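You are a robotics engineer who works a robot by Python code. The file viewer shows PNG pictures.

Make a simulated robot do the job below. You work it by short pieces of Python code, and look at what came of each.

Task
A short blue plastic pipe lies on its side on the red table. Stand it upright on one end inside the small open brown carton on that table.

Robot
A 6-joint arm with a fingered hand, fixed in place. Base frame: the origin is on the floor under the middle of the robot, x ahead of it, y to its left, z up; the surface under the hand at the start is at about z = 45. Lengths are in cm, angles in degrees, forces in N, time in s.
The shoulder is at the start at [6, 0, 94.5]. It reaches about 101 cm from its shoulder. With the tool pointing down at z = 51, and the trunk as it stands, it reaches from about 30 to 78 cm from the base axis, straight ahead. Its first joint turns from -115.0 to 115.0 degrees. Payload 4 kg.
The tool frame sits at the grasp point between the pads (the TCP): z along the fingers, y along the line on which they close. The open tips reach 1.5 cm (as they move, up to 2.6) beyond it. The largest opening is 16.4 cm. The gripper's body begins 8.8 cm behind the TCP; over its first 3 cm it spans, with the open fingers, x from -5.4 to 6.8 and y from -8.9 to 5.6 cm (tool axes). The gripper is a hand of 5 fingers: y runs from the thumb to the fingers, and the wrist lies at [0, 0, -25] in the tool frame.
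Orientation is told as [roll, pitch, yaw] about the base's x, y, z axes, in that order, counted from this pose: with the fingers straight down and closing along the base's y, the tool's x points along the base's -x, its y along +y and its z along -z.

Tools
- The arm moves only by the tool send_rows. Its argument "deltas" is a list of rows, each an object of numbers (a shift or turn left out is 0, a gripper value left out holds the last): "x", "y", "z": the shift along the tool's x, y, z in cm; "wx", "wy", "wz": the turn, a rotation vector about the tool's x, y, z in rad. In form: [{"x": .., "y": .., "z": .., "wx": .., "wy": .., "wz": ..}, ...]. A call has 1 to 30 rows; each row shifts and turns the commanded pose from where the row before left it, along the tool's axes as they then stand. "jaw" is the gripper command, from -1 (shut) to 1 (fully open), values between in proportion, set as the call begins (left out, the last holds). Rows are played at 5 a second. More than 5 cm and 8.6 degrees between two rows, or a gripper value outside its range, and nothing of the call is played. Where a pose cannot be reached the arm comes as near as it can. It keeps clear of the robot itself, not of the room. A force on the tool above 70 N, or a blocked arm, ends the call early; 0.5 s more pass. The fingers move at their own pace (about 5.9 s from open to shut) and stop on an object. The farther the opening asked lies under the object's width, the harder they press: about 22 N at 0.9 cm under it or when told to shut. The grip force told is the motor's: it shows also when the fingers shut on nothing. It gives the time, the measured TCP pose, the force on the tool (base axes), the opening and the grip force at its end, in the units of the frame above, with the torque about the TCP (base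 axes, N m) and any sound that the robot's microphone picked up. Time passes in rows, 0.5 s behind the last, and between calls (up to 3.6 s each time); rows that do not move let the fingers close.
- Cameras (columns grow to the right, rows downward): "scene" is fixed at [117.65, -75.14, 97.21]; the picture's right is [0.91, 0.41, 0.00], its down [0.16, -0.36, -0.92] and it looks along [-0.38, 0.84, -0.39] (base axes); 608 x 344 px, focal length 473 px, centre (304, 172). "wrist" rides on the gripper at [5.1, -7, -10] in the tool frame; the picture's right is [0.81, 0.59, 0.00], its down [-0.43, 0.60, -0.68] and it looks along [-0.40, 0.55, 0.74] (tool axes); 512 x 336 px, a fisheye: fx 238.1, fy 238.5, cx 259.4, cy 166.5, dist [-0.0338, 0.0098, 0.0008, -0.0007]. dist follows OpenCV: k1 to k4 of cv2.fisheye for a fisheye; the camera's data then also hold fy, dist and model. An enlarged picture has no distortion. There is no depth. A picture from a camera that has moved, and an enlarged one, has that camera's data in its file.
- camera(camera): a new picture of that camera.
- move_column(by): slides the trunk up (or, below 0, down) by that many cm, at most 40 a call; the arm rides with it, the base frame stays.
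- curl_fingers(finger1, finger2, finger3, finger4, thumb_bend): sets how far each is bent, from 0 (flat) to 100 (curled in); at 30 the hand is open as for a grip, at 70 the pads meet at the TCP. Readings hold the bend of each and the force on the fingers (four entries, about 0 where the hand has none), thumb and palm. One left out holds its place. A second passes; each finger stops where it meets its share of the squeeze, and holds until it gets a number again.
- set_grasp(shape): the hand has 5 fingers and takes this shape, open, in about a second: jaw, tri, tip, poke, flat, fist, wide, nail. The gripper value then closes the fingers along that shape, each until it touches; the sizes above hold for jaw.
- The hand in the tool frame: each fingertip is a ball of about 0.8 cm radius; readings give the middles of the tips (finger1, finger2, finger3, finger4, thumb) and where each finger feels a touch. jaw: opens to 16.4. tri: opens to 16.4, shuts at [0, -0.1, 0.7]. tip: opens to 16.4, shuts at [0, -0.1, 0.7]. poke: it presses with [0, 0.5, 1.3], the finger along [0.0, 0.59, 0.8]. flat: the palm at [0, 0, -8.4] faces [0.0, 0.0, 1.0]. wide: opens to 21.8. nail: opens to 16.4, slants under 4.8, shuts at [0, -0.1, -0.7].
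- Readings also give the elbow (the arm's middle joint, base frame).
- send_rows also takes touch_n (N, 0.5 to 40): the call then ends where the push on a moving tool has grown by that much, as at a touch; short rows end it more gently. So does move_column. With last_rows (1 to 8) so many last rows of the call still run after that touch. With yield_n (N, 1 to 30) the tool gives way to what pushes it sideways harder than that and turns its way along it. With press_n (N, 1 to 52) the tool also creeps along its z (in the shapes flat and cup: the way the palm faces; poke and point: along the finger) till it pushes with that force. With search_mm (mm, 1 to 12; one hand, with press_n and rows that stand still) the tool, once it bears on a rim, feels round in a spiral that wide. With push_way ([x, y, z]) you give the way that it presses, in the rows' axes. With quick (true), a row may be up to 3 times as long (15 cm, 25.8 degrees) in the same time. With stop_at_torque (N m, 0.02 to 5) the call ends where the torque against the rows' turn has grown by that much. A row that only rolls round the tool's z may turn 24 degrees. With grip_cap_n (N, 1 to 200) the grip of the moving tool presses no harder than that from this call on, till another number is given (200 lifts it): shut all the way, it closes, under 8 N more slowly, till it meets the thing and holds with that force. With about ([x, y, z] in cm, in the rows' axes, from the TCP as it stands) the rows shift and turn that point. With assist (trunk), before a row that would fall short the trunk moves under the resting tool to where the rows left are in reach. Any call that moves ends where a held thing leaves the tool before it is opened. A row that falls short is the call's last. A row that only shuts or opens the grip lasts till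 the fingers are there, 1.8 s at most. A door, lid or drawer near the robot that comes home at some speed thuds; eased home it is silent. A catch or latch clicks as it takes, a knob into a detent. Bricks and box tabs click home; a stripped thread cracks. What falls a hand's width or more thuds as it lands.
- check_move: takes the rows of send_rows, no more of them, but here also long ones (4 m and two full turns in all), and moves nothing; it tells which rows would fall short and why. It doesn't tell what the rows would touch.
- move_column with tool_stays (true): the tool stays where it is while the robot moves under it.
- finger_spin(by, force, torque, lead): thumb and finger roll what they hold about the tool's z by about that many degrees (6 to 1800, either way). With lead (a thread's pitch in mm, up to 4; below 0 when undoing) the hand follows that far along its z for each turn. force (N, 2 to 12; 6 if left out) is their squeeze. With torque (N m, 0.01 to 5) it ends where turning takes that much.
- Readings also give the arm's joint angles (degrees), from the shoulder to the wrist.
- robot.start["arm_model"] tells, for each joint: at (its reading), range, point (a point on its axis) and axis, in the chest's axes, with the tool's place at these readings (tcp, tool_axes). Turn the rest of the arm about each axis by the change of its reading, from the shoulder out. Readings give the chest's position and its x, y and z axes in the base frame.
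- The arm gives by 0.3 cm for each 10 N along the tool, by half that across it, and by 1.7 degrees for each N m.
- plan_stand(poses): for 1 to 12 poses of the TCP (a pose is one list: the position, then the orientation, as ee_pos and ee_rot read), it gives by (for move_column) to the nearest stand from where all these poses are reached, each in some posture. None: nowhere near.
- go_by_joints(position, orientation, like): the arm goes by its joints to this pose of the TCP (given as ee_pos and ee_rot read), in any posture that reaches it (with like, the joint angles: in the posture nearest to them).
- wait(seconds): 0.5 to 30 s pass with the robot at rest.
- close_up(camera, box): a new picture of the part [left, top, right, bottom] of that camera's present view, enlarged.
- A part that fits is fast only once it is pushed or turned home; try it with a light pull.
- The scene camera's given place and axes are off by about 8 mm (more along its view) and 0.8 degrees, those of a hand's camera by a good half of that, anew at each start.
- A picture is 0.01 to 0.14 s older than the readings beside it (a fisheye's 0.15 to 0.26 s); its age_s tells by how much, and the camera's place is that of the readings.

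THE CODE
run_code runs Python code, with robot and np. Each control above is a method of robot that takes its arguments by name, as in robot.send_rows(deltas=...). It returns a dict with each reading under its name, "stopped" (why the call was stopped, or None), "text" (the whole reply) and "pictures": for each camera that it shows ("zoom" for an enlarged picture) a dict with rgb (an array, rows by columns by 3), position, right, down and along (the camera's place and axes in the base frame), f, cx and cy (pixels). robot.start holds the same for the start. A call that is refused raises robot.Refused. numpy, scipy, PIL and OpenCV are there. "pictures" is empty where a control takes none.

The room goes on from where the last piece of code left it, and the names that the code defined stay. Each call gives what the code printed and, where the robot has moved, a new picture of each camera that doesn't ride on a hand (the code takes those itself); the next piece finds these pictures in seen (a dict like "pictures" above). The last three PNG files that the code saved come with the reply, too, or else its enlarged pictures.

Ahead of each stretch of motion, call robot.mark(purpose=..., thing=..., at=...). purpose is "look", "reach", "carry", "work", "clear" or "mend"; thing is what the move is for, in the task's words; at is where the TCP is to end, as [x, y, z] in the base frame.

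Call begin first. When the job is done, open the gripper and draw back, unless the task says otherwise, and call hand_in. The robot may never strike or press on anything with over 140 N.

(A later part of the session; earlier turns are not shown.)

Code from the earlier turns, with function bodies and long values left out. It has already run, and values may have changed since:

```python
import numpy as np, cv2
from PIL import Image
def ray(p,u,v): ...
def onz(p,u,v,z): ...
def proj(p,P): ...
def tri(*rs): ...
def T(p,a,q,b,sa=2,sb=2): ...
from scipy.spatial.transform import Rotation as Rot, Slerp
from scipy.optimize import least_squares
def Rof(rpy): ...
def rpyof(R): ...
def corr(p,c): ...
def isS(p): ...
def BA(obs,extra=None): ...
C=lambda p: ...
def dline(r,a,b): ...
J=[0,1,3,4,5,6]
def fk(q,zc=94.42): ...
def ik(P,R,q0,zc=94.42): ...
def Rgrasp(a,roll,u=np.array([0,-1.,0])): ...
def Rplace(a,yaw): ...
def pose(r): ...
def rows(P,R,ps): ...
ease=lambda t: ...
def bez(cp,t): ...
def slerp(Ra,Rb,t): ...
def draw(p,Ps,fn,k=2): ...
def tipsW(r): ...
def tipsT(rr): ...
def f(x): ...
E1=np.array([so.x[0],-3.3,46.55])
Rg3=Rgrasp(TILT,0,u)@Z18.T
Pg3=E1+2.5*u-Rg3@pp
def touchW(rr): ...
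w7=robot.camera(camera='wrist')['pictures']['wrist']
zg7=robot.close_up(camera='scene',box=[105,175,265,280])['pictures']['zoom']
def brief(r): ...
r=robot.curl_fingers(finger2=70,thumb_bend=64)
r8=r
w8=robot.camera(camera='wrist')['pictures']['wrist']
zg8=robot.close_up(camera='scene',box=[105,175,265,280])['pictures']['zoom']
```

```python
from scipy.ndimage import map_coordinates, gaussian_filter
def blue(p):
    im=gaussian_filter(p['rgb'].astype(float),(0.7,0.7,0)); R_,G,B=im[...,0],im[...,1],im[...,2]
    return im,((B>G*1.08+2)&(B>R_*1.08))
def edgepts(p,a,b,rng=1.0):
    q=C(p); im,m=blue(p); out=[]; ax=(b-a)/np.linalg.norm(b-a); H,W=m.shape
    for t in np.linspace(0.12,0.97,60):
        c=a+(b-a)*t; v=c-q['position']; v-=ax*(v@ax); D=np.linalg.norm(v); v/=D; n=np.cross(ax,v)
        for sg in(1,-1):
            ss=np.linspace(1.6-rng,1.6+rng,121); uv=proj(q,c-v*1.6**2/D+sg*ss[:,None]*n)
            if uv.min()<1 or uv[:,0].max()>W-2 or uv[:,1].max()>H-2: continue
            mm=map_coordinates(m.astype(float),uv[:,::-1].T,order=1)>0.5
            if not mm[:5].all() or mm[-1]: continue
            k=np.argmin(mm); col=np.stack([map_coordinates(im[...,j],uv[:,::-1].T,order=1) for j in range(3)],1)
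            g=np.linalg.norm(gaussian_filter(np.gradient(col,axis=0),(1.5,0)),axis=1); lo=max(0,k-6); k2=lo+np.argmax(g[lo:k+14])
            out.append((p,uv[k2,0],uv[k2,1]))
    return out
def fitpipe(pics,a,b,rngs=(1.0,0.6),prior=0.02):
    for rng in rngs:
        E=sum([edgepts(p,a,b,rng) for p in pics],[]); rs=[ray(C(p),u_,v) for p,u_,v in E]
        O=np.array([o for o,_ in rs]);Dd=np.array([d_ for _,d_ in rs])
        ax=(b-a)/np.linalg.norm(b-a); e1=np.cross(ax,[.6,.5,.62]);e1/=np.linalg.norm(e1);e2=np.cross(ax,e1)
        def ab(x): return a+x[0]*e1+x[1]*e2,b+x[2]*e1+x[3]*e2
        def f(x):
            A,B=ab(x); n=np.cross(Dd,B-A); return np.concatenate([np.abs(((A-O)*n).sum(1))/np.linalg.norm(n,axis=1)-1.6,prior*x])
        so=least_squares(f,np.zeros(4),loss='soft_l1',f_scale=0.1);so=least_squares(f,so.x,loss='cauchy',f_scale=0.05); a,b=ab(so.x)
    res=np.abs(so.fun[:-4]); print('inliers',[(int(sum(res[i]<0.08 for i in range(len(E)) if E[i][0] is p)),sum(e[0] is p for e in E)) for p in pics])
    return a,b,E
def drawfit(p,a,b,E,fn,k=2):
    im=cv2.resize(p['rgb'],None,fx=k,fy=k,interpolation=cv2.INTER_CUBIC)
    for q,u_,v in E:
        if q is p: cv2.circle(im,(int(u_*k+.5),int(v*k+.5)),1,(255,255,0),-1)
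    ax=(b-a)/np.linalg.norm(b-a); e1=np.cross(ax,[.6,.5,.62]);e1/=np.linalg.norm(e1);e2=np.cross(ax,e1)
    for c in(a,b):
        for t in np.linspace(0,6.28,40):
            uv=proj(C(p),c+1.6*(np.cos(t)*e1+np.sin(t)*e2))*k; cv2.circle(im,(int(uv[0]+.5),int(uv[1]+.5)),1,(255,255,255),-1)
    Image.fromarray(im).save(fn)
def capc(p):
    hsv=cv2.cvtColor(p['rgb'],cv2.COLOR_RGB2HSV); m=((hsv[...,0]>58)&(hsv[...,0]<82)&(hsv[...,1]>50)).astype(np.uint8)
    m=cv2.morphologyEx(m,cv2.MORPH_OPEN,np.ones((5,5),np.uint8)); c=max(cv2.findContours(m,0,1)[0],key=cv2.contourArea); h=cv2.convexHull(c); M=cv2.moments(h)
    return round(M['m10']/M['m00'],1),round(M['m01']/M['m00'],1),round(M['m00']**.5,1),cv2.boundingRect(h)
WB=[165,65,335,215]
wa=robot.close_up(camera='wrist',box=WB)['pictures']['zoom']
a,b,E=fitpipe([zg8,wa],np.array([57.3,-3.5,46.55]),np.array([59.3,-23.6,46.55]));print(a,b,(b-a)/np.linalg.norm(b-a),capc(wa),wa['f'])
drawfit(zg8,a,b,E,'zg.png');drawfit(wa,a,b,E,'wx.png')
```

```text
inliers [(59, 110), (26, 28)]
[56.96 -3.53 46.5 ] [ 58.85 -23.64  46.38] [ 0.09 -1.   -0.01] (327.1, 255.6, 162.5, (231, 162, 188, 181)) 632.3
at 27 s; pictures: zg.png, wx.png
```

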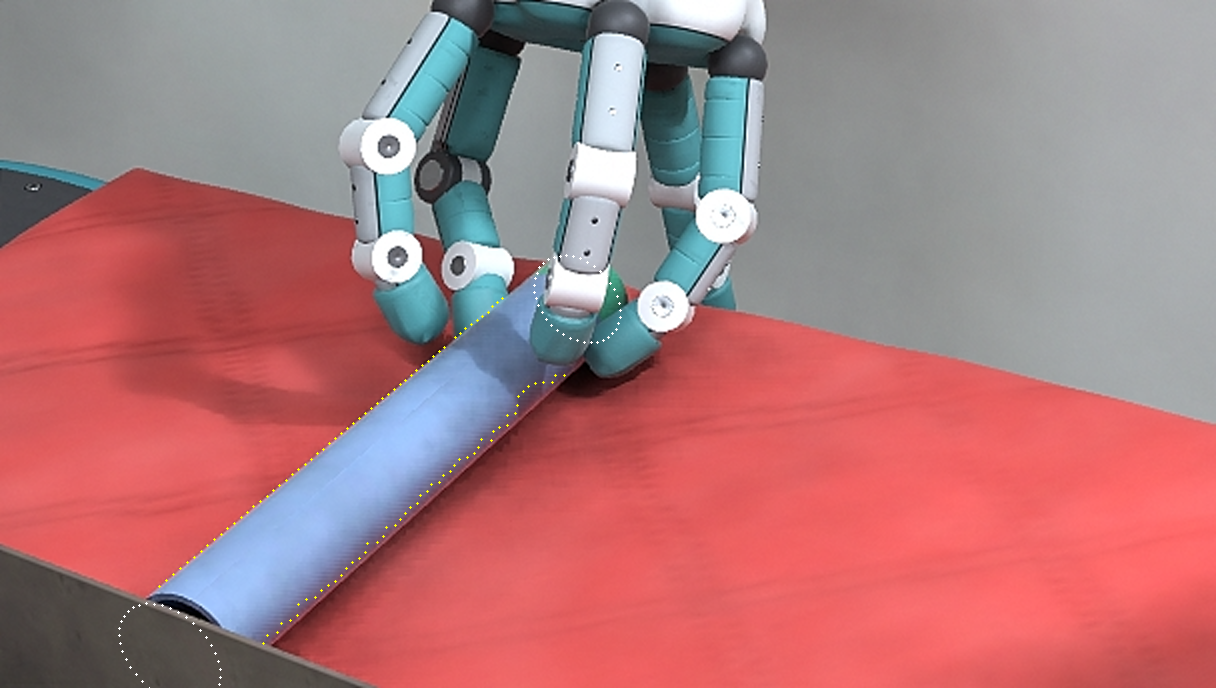

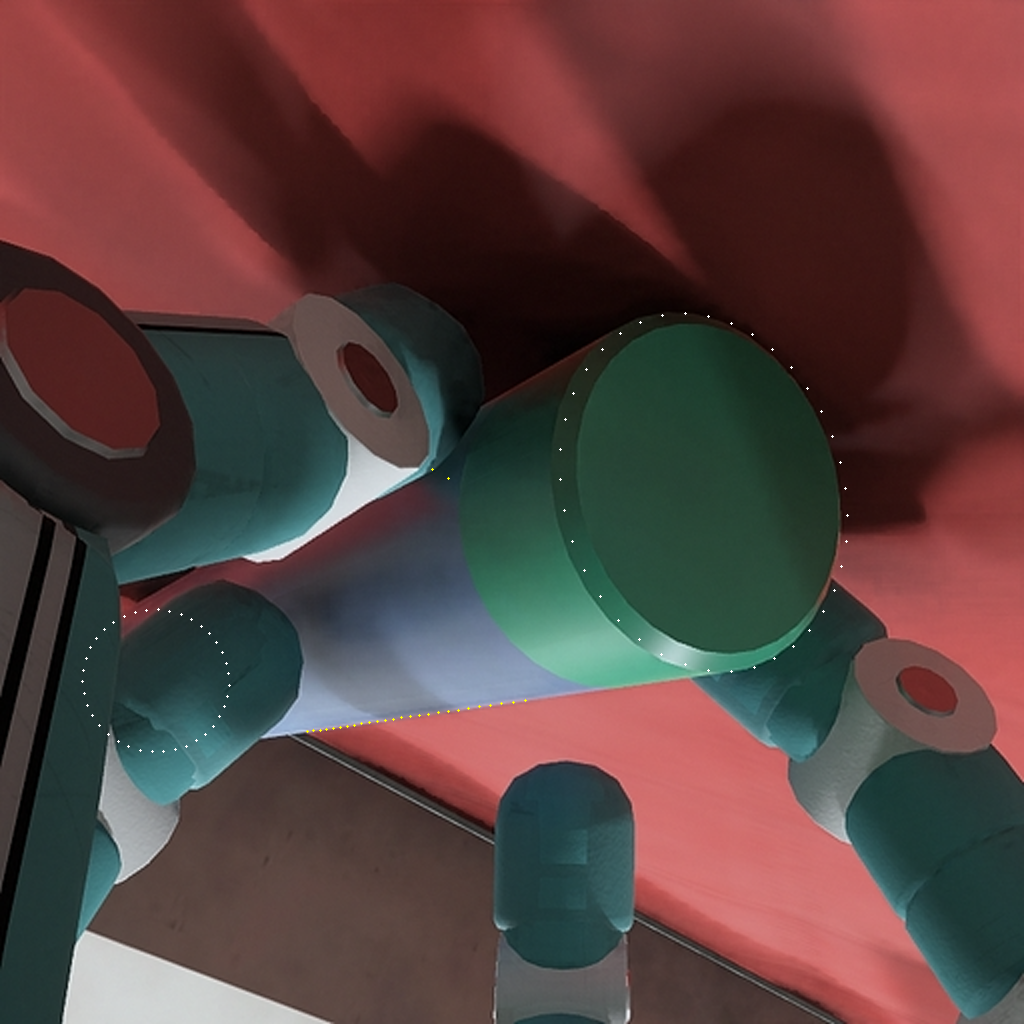

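```python
up=np.array([0,0,1.]); a0=np.array([56.96,-3.5,46.5]); b0=np.array([58.85,-23.6,46.5]); u0=(b0-a0)/np.linalg.norm(b0-a0); k0=np.cross(up,u0); F0=b0-1.6*up
Pm,Rm=pose(r8); aT=Rm.T@(a0-Pm); bT=Rm.T@(b0-Pm)
def arc(th):
    Q=Rot.from_rotvec(k0*np.radians(th)).as_matrix()
    return F0+Q@(Pm-F0)+(Pg3-Pm)-u0*3*ease(min(1,th/70)),Q@Rg3
q=np.array(r8['joint angles'])[J]
for th in range(0,91,15):
    q,e=ik(*arc(th),q); print(th,arc(th)[0],q,round(e,2))
n=6; ps=[arc(13*ease(i/n)) for i in range(1,n+1)]
robot.mark(purpose='carry',thing='blue plastic pipe',at=[float(x) for x in arc(90)[0]])
r=robot.send_rows(deltas=rows(Pg3,Rg3,ps)); brief(r); r9=r
P,R=pose(r)
wb=robot.close_up(camera='wrist',box=WB)['pictures']['zoom']; zg9=robot.close_up(camera='scene',box=[105,165,265,280])['pictures']['zoom']
a,b,E=fitpipe([zg9,wb],P+R@aT,P+R@bT);print(a,b,R.T@(a-P)-aT,R.T@(b-P)-bT,capc(wb))
drawfit(zg9,a,b,E,'zg.png');drawfit(wb,a,b,E,'wx.png')
```

```text
0 [57.58 -6.03 47.51] [ -8.99  65.87  95.9  -64.46  38.31  77.51] 0.0
15 [57.66 -6.89 51.97] [ -1.34  55.17 102.46 -45.77  26.75  53.29] 0.0
30 [57.8  -8.38 55.96] [  7.47  48.77 103.52  -8.23  25.56  10.04] 0.0
45 [ 58.02 -10.7   59.21] [ 16.66  47.56  99.33  18.02  37.22 -21.06] 0.0
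60 [ 58.33 -13.98  61.5 ] [ 25.34  51.82  89.91  28.68  54.48 -34.94] 0.0
75 [ 58.73 -18.26  62.68] [ 32.88  61.56  74.45  33.59  74.02 -40.32] 0.0
90 [ 59.16 -22.85  62.66] [ 38.31  67.28  68.85  39.31  81.   -44.37] 4.7
28.7 [57.69, -6.87, 51.34] [7.5, -19.6, -101.3] F [0.3, -1.2, -0.7] T [-0.03, -0.01, 0.01] 
 bend [0.0, 59.0, 55.0, 55.0, 65.0] ff [0.0, 9.7, 0.1, 0.0, 9.5, 0.1] 
 tips [[11.28, -3.73, -1.12], [1.7, 2.3, 0.98], [-2.3, 3.2, 0.68], [-3.65, -1.13, 0.71], [0.0, -1.45, 0.48]] 
 touch [None, [1.5, 1.77, 0.98], None, None, [0.11, -1.03, 0.39]] 
 q [-2.1, 56.1, 0.0, 102.2, -50.0, 27.4, 58.1] None []
inliers [(110, 111), (42, 42)]
[58.07 -4.1  51.4 ] [ 60.21 -23.59  46.56] [ 0.15  0.99 -0.15] [0.41 1.33 0.11] (364.2, 291.4, 157.6, (271, 202, 182, 172))
at 29 s; pictures: scene, zg.png, wx.png
```

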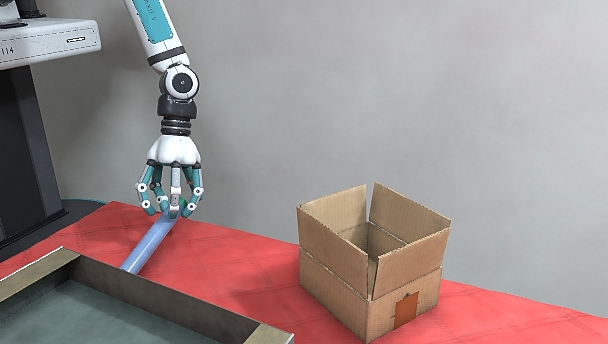

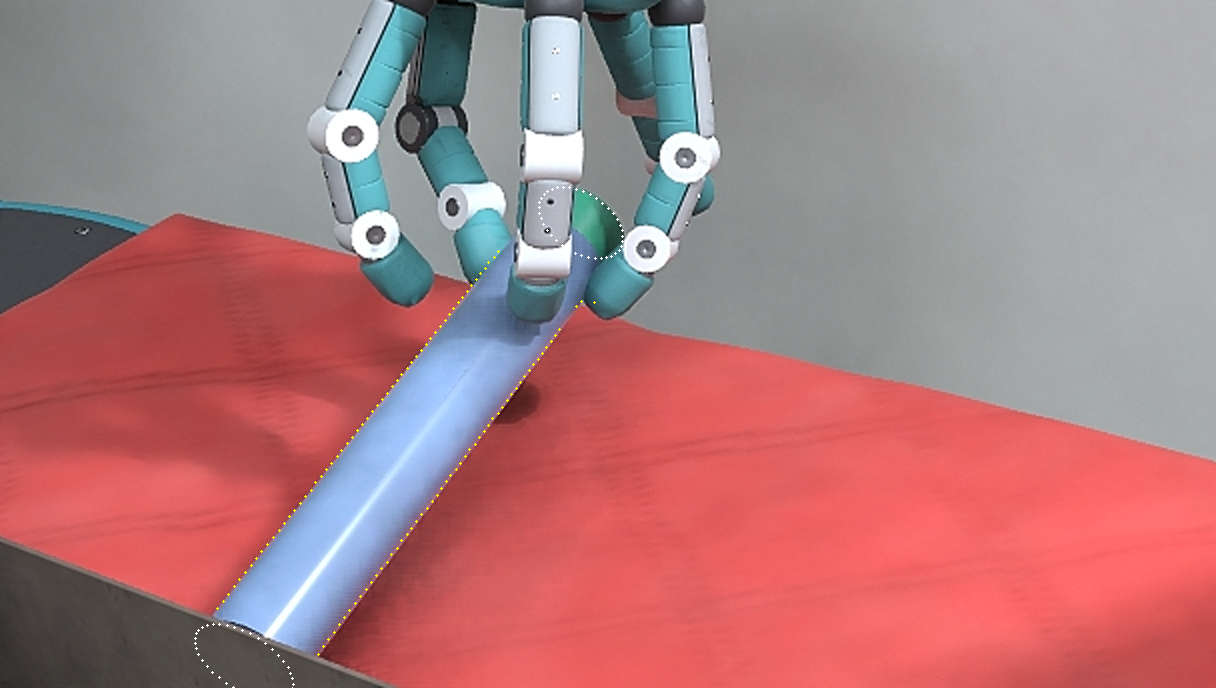

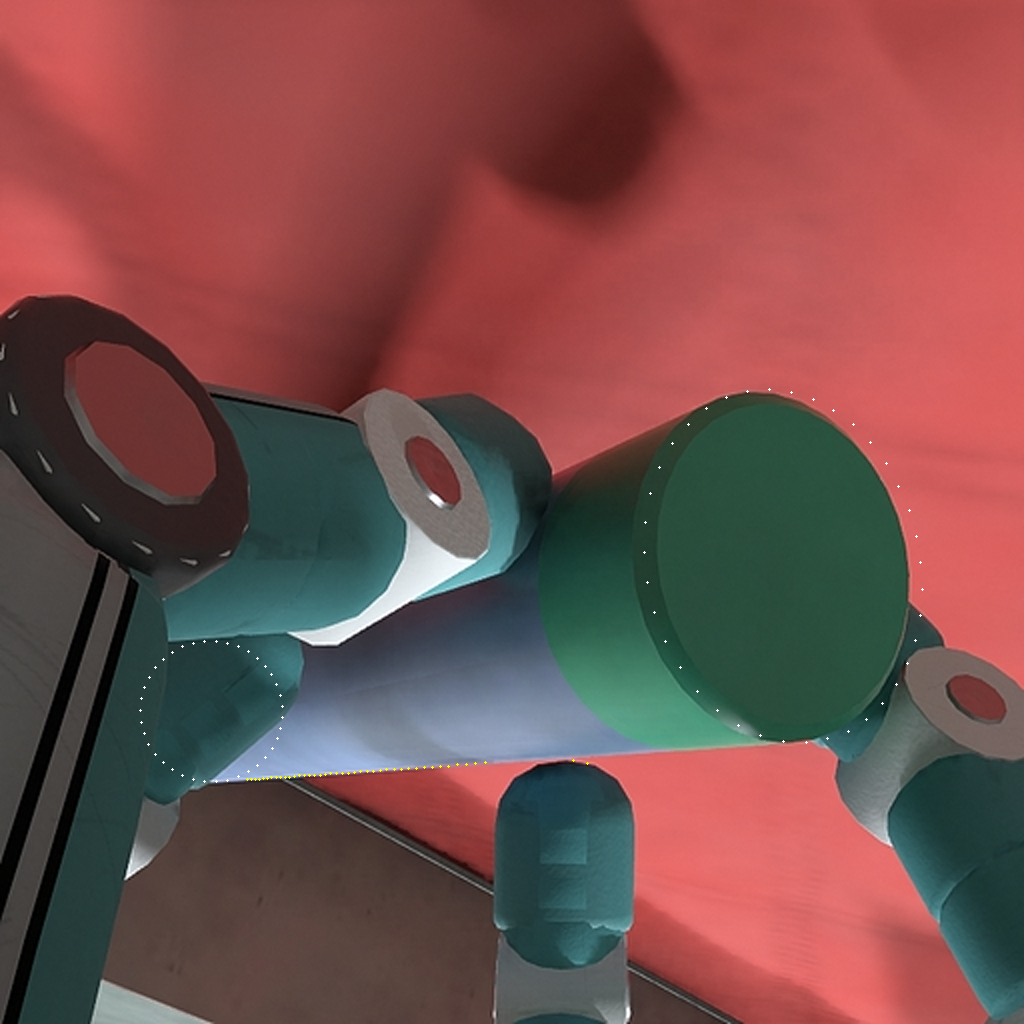

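```python
def offs(r,a,b):
    t=tipsW(r); ax=(b-a)/np.linalg.norm(b-a); l=t[1]-t[4]; L=np.linalg.norm(l); l=l/L; n=np.cross(ax,l); m=(t[1]+t[4])/2
    return 'offset toward palm %.2f, lateral %.2f, from end %.2f, span %.2f, skew %.1f'%((a-m)@n/np.linalg.norm(n),(a+ax*((m-a)@ax)-m)@l,(m-a)@ax,L,np.degrees(np.arcsin(ax@l)))
print(offs(r8,a0,b0));print(offs(r9,a,b))
r=robot.wait(seconds=0.6); brief(r); r10=r
wb=robot.close_up(camera='wrist',box=WB)['pictures']['zoom']; zg9=robot.close_up(camera='scene',box=[105,165,265,280])['pictures']['zoom']
a,b,E=fitpipe([zg9,wb],a,b);print(a,b,capc(wb));print(offs(r,a,b))
drawfit(zg9,a,b,E,'zg.png');drawfit(wb,a,b,E,'wx.png')
```

```text
offset toward palm 0.38, lateral -0.35, from end 2.55, span 4.31, skew -3.6
offset toward palm 0.39, lateral -0.04, from end 2.48, span 4.15, skew -3.2
29.3 [57.66, -6.83, 51.33] [7.5, -19.6, -101.3] F [-0.48, -0.46, -0.31] T [-0.01, 0.01, 0.03] 
 bend [0.0, 59.0, 55.0, 55.0, 65.0] ff [0.1, 9.8, 0.1, 0.1, 9.5, 0.0] 
 tips [[11.28, -3.73, -1.12], [1.7, 2.3, 0.98], [-2.3, 3.2, 0.68], [-3.65, -1.13, 0.71], [0.0, -1.45, 0.48]] 
 touch [None, [1.44, 1.75, 0.93], None, None, [0.12, -1.01, 0.3]] 
 q [-2.1, 56.2, 0.0, 102.3, -50.0, 27.5, 58.2] None []
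inliers [(110, 111), (43, 44)]
[58.06 -4.1  51.37] [ 60.2  -23.59  46.55] (364.0, 291.4, 157.5, (271, 202, 182, 172))
offset toward palm 0.38, lateral -0.04, from end 2.44, span 4.15, skew -3.2
at 29 s; pictures: scene, zg.png, wx.png
```

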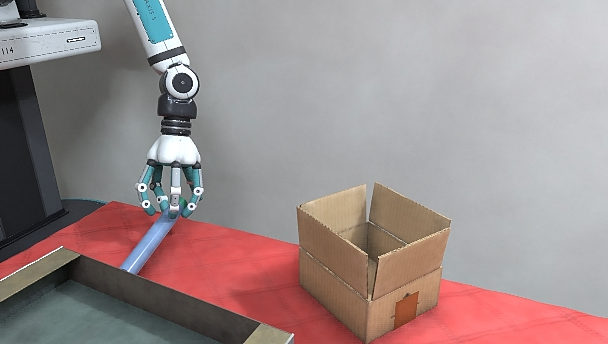

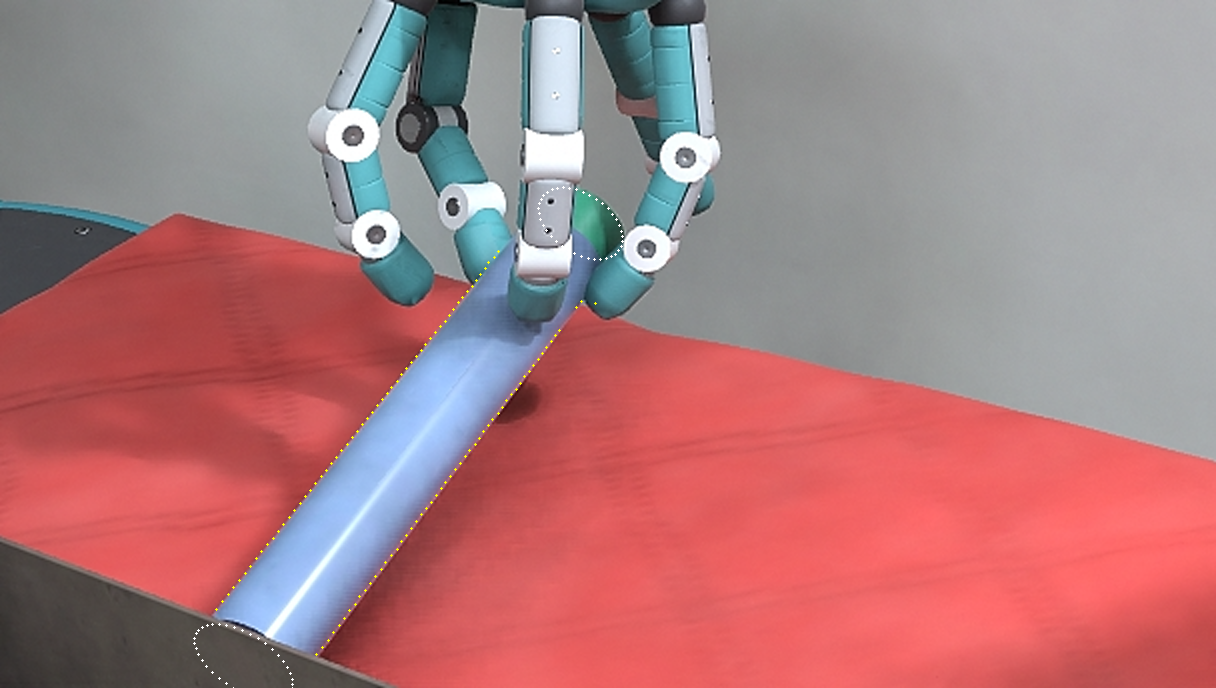

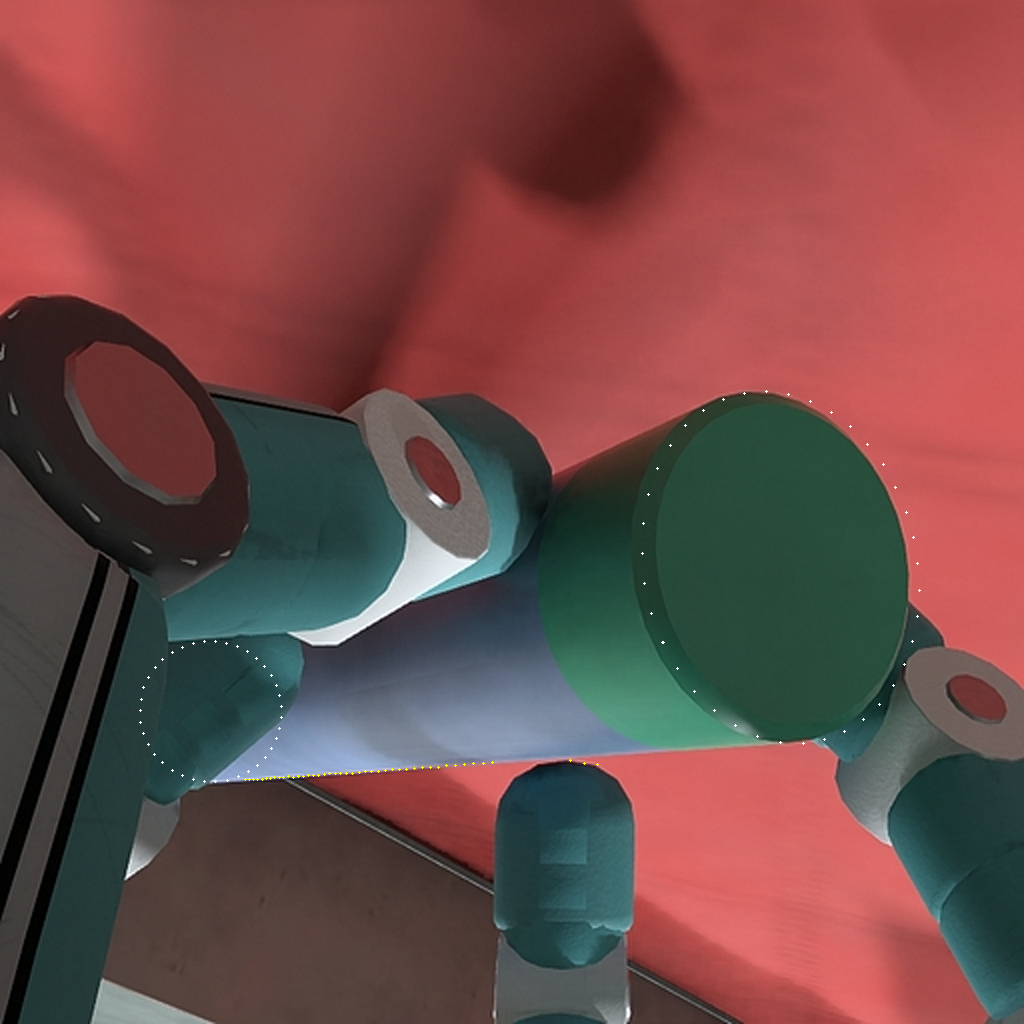

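```python
Pc,Rc=arc(13); Pm,Rm=pose(r10)
ax=(b-a)/np.linalg.norm(b-a); a1=a+0.15*ax; L=19.85; b1=a1+L*ax
aT=Rm.T@(a1-Pm); bT=Rm.T@(b1-Pm); th0=np.degrees(np.arcsin(-ax[2])); uh=ax*[1,1,0];uh/=np.linalg.norm(uh); k1=np.cross(up,uh); psi0=np.degrees(np.arctan2(uh[1],uh[0]))
F1=b1+1.6*np.cross(k1,ax); print(th0,psi0,F1,aT,bT,'tilt in hand',np.degrees(np.arcsin((bT-aT)[2]/L)))
Rz=lambda d:Rot.from_euler('z',d,degrees=True).as_matrix()
def arc2(t):
    Q=Rz((-45-psi0)*ease(t))@Rot.from_rotvec(k1*np.radians((90-th0)*t)).as_matrix()
    F=F1+(np.array([63.5,-18,44.88])-F1)*ease(min(1,t/0.65))
    return F+Q@(Pm-F1)+(Pc-Pm),Q@Rc
n=24; ps=[arc2(ease(i/n)) for i in range(1,n+1)]
Pv,Rv=ps[-1]; ps+=[(Pv+up*3.5*ease(i/6),Rv) for i in range(1,7)]
q=np.array(r10['joint angles'])[J]
for p,R in ps[1::2]:
    q,e=ik(p,R,q); print(p,p+R@bT,q,round(e,2))
d=rows(Pc,Rc,ps); print(robot.check_move(deltas=d)['text'])
```

```text
13.813339098805583 -83.71682696284194 [ 60.14 -23.02  45.04] [ 2.46  0.01 -0.89] [-13.26   4.4   10.41] tilt in hand 34.69203532951684
[57.66 -6.9  51.82] [ 60.19 -23.35  46.68] [ -1.56  55.47 102.31 -46.76  27.02  54.37] 0.0
[57.68 -7.28 52.97] [ 60.32 -23.29  46.63] [  0.84  53.18 103.27 -37.9   25.    43.27] 0.0
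[57.67 -7.77 54.61] [ 60.74 -22.9   46.55] [  4.43  50.34 104.05 -21.64  23.83  22.76] 0.0
[57.7  -8.38 56.5 ] [ 61.51 -22.05  46.41] [  8.84  48.21 103.28  -1.57  26.94  -3.78] 0.0
[57.93 -9.3  58.37] [ 62.56 -20.87  46.21] [ 13.51  48.24  99.25  12.14  36.21 -25.63] 0.0
[ 58.51 -10.78  60.01] [ 63.6  -19.74  45.97] [ 17.7   51.52  90.66  17.31  50.18 -39.27] 0.0
[ 59.42 -12.91  61.26] [ 64.25 -19.13  45.72] [ 20.95  58.3   77.29  17.89  66.7  -47.25] 0.0
[ 60.57 -15.36  62.06] [ 64.45 -19.1   45.49] [ 23.13  66.19  63.13  17.37  81.   -51.97] 0.99
[ 62.01 -17.32  62.42] [ 64.57 -19.08  45.28] [ 24.17  66.47  63.49  17.66  81.   -55.85] 5.84
[ 63.33 -18.74  62.47] [ 64.63 -19.06  45.1 ] [ 24.86  67.09  63.28  18.14  81.   -57.6 ] 9.62
[ 64.23 -19.63  62.39] [ 64.65 -19.06  44.98] [ 25.36  67.66  63.    18.79  81.   -58.16] 12.04
[ 64.55 -19.96  62.34] [ 64.65 -19.06  44.94] [ 25.57  67.89  62.88  19.13  81.   -58.25] 12.9
[ 64.55 -19.96  63.24] [ 64.65 -19.06  45.85] [ 25.56  66.76  63.77  19.17  81.   -58.16] 13.03
[ 64.55 -19.96  64.93] [ 64.65 -19.06  47.53] [ 25.55  64.67  65.38  19.26  81.   -58.  ] 13.29
[ 64.55 -19.96  65.84] [ 64.65 -19.06  48.44] [ 25.55  63.55  66.22  19.31  81.   -57.9 ] 13.45
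would fall short: row 16, 17, 18, 19, 20, 21, 22, 23 (row 16: joint 5 at its end (1 is at the shoulder); short by 0.5 cm and 2.0 degrees; no clear posture reaches the last pose from here; it does with the tool turned by [-13.0, -24.0, -12.0] degrees about the base axes; with assist the robot looks for a place from which the rows are in reach)
fingertips at the last pose, as now bent (base frame): [[60.1, -16.1, 76.1], [65.5, -17.1, 66.1], [67.2, -19.1, 62.8], [63.8, -22.4, 62.6], [63.0, -20.6, 65.7]]
at 29 s; pictures: scene
```

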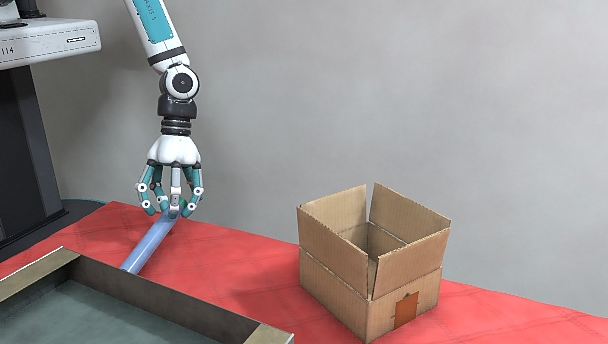

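```python
def arc2(t):
    Q=Rz((-135-psi0)*ease(t))@Rot.from_rotvec(k1*np.radians((90-th0)*t)).as_matrix()
    F=F1+(np.array([66,-18.5,44.9])-F1)*ease(min(1,t/0.7))
    return F+Q@(Pm-F1)+(Pc-Pm),Q@Rc
n=24; ps=[arc2(ease(i/n)) for i in range(1,n+1)]
Pv,Rv=ps[-1]; ps+=[(Pv+up*3.5*ease(i/6),Rv) for i in range(1,7)]
q=np.array(r10['joint angles'])[J]
for p,R in ps[1::2]:
    q,e=ik(p,R,q); print(p,p+R@bT,q,round(e,2))
d=rows(Pc,Rc,ps); print(robot.check_move(deltas=d)['text'])
print(max(np.degrees(np.linalg.norm([x['wx'],x['wy'],x['wz']])) for x in d))
hd=np.degrees(np.arctan2(Rv[1,2],Rv[0,2])); print(hd)
f0=ps[-1][0]+Rv@bT
for H in(8,-20):
    qq=q.copy()
    for t in np.linspace(0,1,7):
        R=Rz((H-hd)*t)@Rv; ft=bez([f0,[70,-16,67],[80,-13,65],[100.5,-10.2,64]],t); qq,e=ik(ft-R@bT,R,qq); print(H,ft,qq,round(e,2))
    for z in(58,52,45.3):
        ft[2]=z;qq,e=ik(ft-R@bT,R,qq); print(H,ft,qq,round(e,2))
```

```text
[57.7  -6.9  51.82] [ 60.2  -23.35  46.68] [ -1.57  55.51 102.22 -46.63  27.09  54.33] 0.0
[58.12 -7.26 52.97] [ 60.37 -23.33  46.64] [  0.78  53.65 102.06 -36.63  25.94  43.35] 0.0
[59.43 -7.7  54.62] [ 60.92 -23.07  46.55] [  4.06  52.19  99.66 -19.74  27.22  26.85] 0.0
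[61.78 -8.24 56.51] [ 61.92 -22.43  46.42] [ 7.87 52.15 94.48 -2.15 32.06 12.63] 0.0
[64.68 -9.13 58.39] [ 63.2  -21.51  46.23] [12.04 53.45 88.17 12.48 38.09  4.69] 0.0
[ 67.16 -10.59  60.04] [ 64.41 -20.52  46.  ] [16.55 54.78 83.91 25.77 42.15  0.07] 0.0
[ 68.27 -12.6   61.29] [ 65.12 -19.82  45.75] [21.38 54.94 84.09 39.77 43.36 -5.97] 0.0
[ 67.69 -14.94  62.08] [ 65.09 -19.65  45.51] [ 26.49  54.26  87.91  54.49  44.07 -15.74] 0.0
[ 66.42 -16.88  62.44] [ 64.94 -19.61  45.3 ] [ 31.06  54.25  91.78  66.92  46.64 -26.24] 0.0
[ 65.16 -18.27  62.49] [ 64.87 -19.58  45.12] [ 34.69  55.29  93.85  74.5   50.7  -34.06] 0.0
[ 64.27 -19.16  62.41] [ 64.84 -19.57  45.  ] [ 37.09  56.68  94.24  77.71  54.38 -38.32] 0.0
[ 63.94 -19.48  62.36] [ 64.84 -19.57  44.96] [ 37.96  57.34  94.11  78.46  55.88 -39.62] 0.0
[ 63.94 -19.48  63.26] [ 64.84 -19.57  45.87] [ 37.96  56.13  94.75  78.08  56.   -38.93] 0.0
[ 63.94 -19.48  64.95] [ 64.84 -19.57  47.55] [ 37.95  53.89  95.83  77.32  56.24 -37.57] 0.0
[ 63.94 -19.48  65.86] [ 64.84 -19.57  48.46] [ 37.95  52.7   96.37  76.9   56.39 -36.81] 0.0
every row is in reach
fingertips at the last pose, as now bent (base frame): [[67.7, -15.1, 76.1], [66.8, -20.5, 66.1], [64.8, -22.2, 62.8], [61.5, -18.8, 62.6], [63.3, -18.0, 65.8]]
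6.732433169590739
43.41449043265138
8 [ 64.84 -19.57  48.46] [ 37.95  52.7   96.37  76.9   56.39 -36.81] 0.0
8 [ 67.85 -17.83  56.12] [ 33.97  42.41 101.05  80.41  52.09 -28.73] 0.0
8 [ 71.82 -16.18  60.95] [ 29.27  37.51 100.67  83.31  46.19 -20.6 ] 0.0
8 [ 76.92 -14.6   63.56] [ 24.11  37.37  96.1   85.35  38.96 -12.6 ] 0.0
8 [ 83.29 -13.08  64.54] [18.86 41.68 86.8  84.51 30.99 -2.67] 0.0
8 [ 91.1  -11.62  64.48] [13.92 50.85 70.43 73.67 23.51 16.44] 0.0
8 [100.5 -10.2  64. ] [ 9.58 70.41 35.11 35.92 24.97 61.95] 0.0
8 [100.5 -10.2  58. ] [ 9.58 75.61 34.   41.88 21.78 55.46] 0.0
8 [100.5 -10.2  52. ] [ 9.58 83.17 28.4  45.38 20.37 51.71] 0.0
8 [100.5 -10.2  45.3] [ 9.54 97.06 11.81 40.72 22.03 56.74] 0.43
-20 [ 64.84 -19.57  48.46] [ 37.95  52.7   96.37  76.9   56.39 -36.81] 0.0
-20 [ 67.85 -17.83  56.12] [ 33.24  40.73 104.39  85.83  48.76 -30.38] 0.0
-20 [ 71.82 -16.18  60.95] [ 27.05  34.3  106.49  94.83  38.64 -24.29] 0.0
-20 [ 76.92 -14.6   63.56] [ 19.92  33.34 103.17 104.73  26.4  -20.25] 0.0
-20 [ 83.29 -13.08  64.54] [ 12.8   37.82  93.61 116.41  12.73 -19.56] 0.0
-20 [ 91.1  -11.62  64.48] [  6.58  48.25  75.14 122.66  -2.81 -15.57] 0.0
-20 [100.5 -10.2  64. ] [  1.74  72.1   31.98 144.79 -26.55 -31.58] 0.0
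-20 [100.5 -10.2  58. ] [  1.74  77.37  30.69 139.54 -23.39 -25.79] 0.0
-20 [100.5 -10.2  52. ] [  1.74  85.66  23.67 137.56 -22.44 -23.64] 0.0
-20 [100.5 -10.2  45.3] [  1.84  97.06  11.8  138.24 -22.21 -24.44] 0.78
at 29 s; pictures: scene
```

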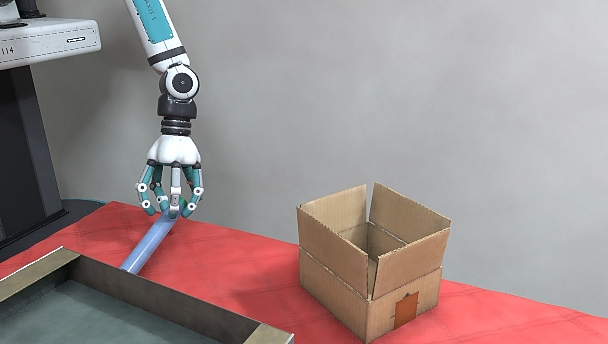

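```python
def arc2(t):
    Q=Rz((-125-psi0)*ease(t))@Rot.from_rotvec(k1*np.radians((90-th0)*t)).as_matrix()
    F=F1+(np.array([64,-18.5,44.9])-F1)*ease(min(1,t/0.7))
    return F+Q@(Pm-F1)+(Pc-Pm),Q@Rc
n=24; ps=[arc2(ease(i/n)) for i in range(1,n+1)]
Pv,Rv=ps[-1]; ps+=[(Pv+up*3.5*ease(i/6),Rv) for i in range(1,7)]
d=rows(Pc,Rc,ps); ck=robot.check_move(deltas=d)['text']; print(ck)
if 'every row is in reach' in ck:
    robot.mark(purpose='carry',thing='blue plastic pipe',at=[float(x) for x in ps[-1][0]])
    r=robot.send_rows(deltas=d); brief(r); r11=r; Pc2,Rc2=ps[-1]
    P,R=pose(r)
    wb=robot.close_up(camera='wrist',box=WB)['pictures']['zoom']; zg9=robot.close_up(camera='scene',box=[30,110,240,270])['pictures']['zoom']
    Image.fromarray(zg9['rgb']).save('zg.png');Image.fromarray(wb['rgb']).save('wx.png')
    a,b,E=fitpipe([zg9,wb],P+R@aT,P+R@bT,rngs=(1.4,0.6));print(a,b,R.T@(a-P)-aT,R.T@(b-P)-bT,capc(wb));print(offs(r,a,b))
    drawfit(zg9,a,b,E,'zg.png');drawfit(wb,a,b,E,'wx.png')
```

```text
every row is in reach
fingertips at the last pose, as now bent (base frame): [[65.2, -14.8, 76.1], [65.1, -20.3, 66.1], [63.5, -22.3, 62.8], [59.6, -19.6, 62.6], [61.3, -18.5, 65.8]]
36.3 [62.19, -19.78, 65.62] [-20.9, 52.2, -152.5] F [0.4, 0.0, -1.5] T [0.0, -0.02, 0.03] 
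 bend [0.0, 59.0, 55.0, 55.0, 65.0] ff [0.1, 9.1, 0.0, 0.0, 8.9, 0.0] 
 tips [[11.28, -3.73, -1.12], [1.82, 2.23, 1.03], [-2.27, 3.2, 0.67], [-3.65, -1.13, 0.71], [-0.01, -1.4, 0.31]] 
 touch [None, [1.72, 1.77, 0.89], None, None, [0.1, -0.89, 0.39]] 
 q [39.6, 55.2, 0.0, 91.2, 66.8, 63.0, -36.2] None []
inliers [(102, 104), (0, 0)]
[ 63.38 -20.03  68.22] [ 62.16 -18.39  48.16] [ 0.16  0.4  -0.18] [-0.16 -1.58  0.49] (370.9, 298.0, 163.2, (272, 201, 191, 177))
offset toward palm 0.45, lateral 0.11, from end 2.40, span 4.13, skew -8.3
at 36 s; pictures: scene, zg.png, wx.png
```

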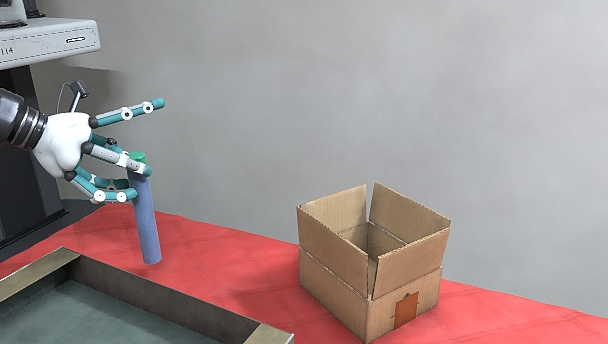

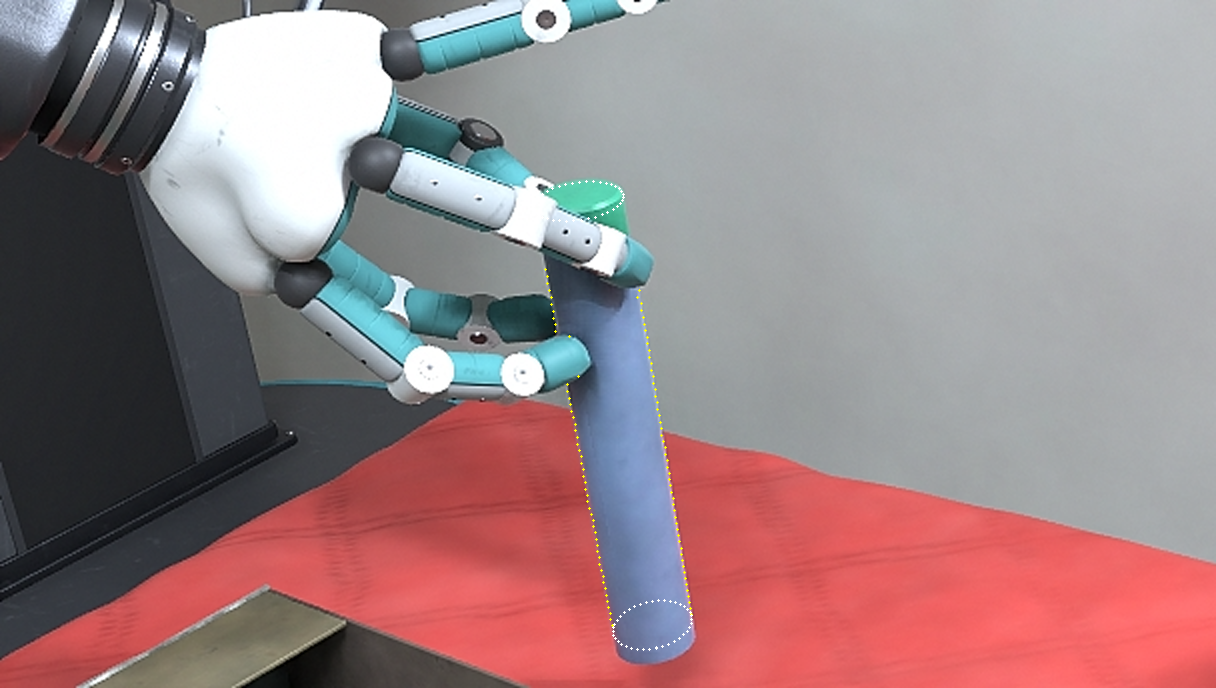

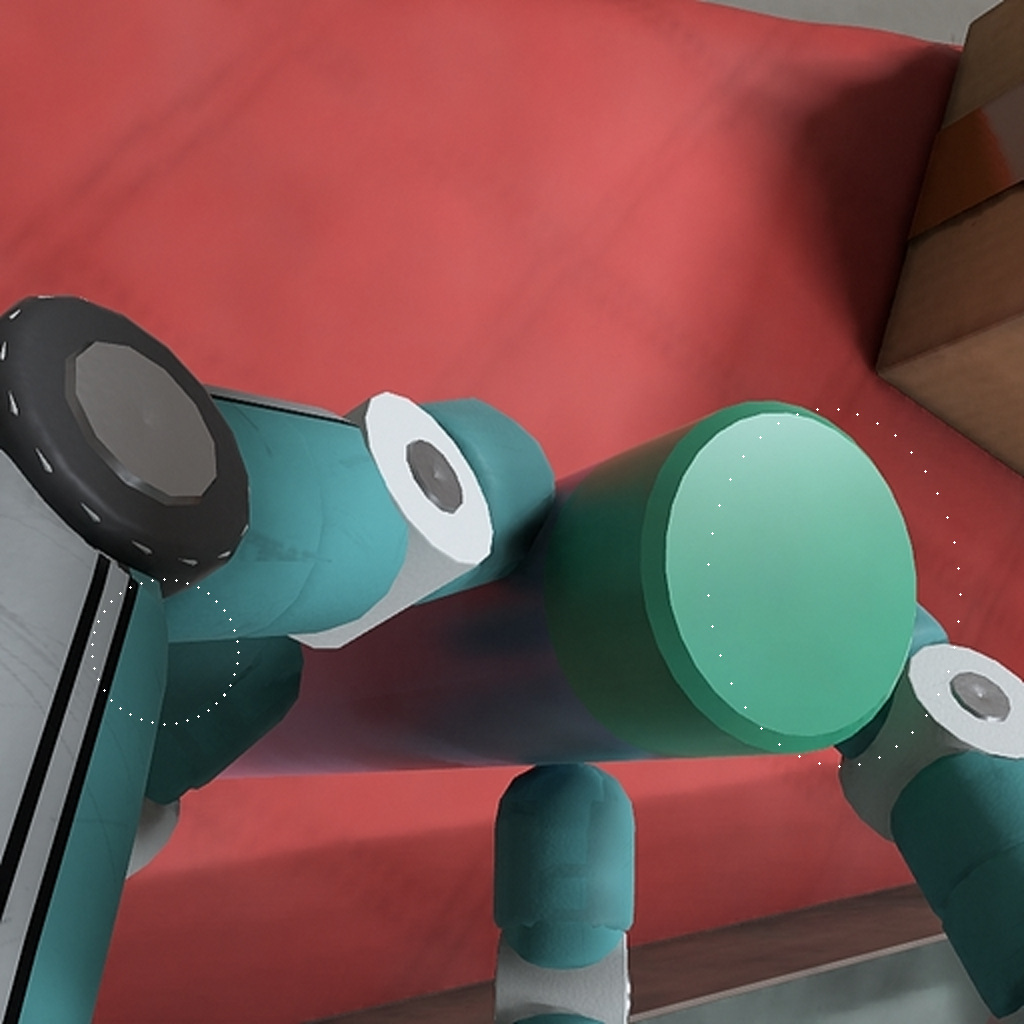

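```python
def face(p):
    im=p['rgb'].astype(int); m=((im[...,1]>140)&(im[...,1]>im[...,2]+6)&(im[...,1]>im[...,0]+12)).astype(np.uint8)
    m=cv2.morphologyEx(m,cv2.MORPH_OPEN,np.ones((3,3),np.uint8)); c=max(cv2.findContours(m,0,1)[0],key=cv2.contourArea)[:,0]
    return [(p,x,y) for x,y in c[::10]]
def fit2(E,Fc,a,b,rim=[]):
    def RS(E):
        rs=[ray(C(p),u_,v) for p,u_,v in E]; return np.array([o for o,_ in rs]),np.array([d_ for _,d_ in rs])
    O,Dd=RS(E); wt=np.array([1 if isS(e[0]) else 3 for e in E])
    if Fc: O2,D2=RS(Fc)
    if rim: O3,D3=RS(rim)
    def circ(O,D,c,ax): return np.linalg.norm(O+D*(((c-O)@ax)/(D@ax))[:,None]-c,axis=1)
    def f(x):
        A,B=x[:3],x[3:6]; ax=(B-A)/np.linalg.norm(B-A); n=np.cross(Dd,ax)
        o=[wt*(np.abs(((A-O)*n).sum(1))/np.linalg.norm(n,axis=1)-1.6),0.01*(A-a),0.01*(B-b),[0.1*(x[6]-1.43)]]
        if Fc: o.append(circ(O2,D2,A,ax)-x[6])
        if rim: o.append(circ(O3,D3,B,ax)-1.6)
        else: o.append([np.linalg.norm(B-A)-L])
        return np.concatenate(o)
    so=least_squares(f,np.r_[a,b,1.43],loss='soft_l1',f_scale=0.05); x=so.x; ax=(x[3:6]-x[:3]); Ln=np.linalg.norm(ax)
    print('top',x[:3],'foot',x[3:6],'L %.2f rface %.2f'%(Ln,x[6]),'foot lean deg x,y',np.degrees(ax[:2]/Ln),'med res %.3f'%np.median(np.abs(so.fun)))
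    return x[:3],x[3:6]
Es=[e for e in E if isS(e[0])]; Ew=[(wb,u_/2,v/2) for u_,v in[(225,778),(400,771),(650,759),(780,754),(570,478),(690,424)]]
rim=[(zg9,u_/2,v/2) for u_,v in[(630,662),(645,664),(665,661),(685,652)]]
a,b=fit2(Es+Ew,face(wb),P+R@aT,P+R@bT,rim); print(offs(r11,a,b),R.T@(a-P),R.T@(b-P))
fit2(Ew,face(wb),a,b); fit2(Es+Ew,[],a,b)
drawfit(zg9,a,b,E,'zg.png');drawfit(wb,a,b,Ew+face(wb),'wx.png')
```

```text
top [ 63.15 -19.82  67.91] foot [ 63.65 -19.87  48.58] L 19.34 rface 1.46 foot lean deg x,y [ 1.48 -0.15] med res 0.026
offset toward palm 0.45, lateral 0.09, from end 2.05, span 4.13, skew -1.9 [ 2.32  0.18 -0.86] [-12.7    4.78  10.42]
top [ 63.06 -19.84  68.02] foot [ 62.65 -19.73  48.18] L 19.85 rface 1.47 foot lean deg x,y [-1.18  0.31] med res 0.010
top [ 63.14 -19.81  68.16] foot [ 63.66 -19.87  48.32] L 19.85 rface 1.43 foot lean deg x,y [ 1.51 -0.16] med res 0.026
at 36 s; pictures: zg.png, wx.png
```

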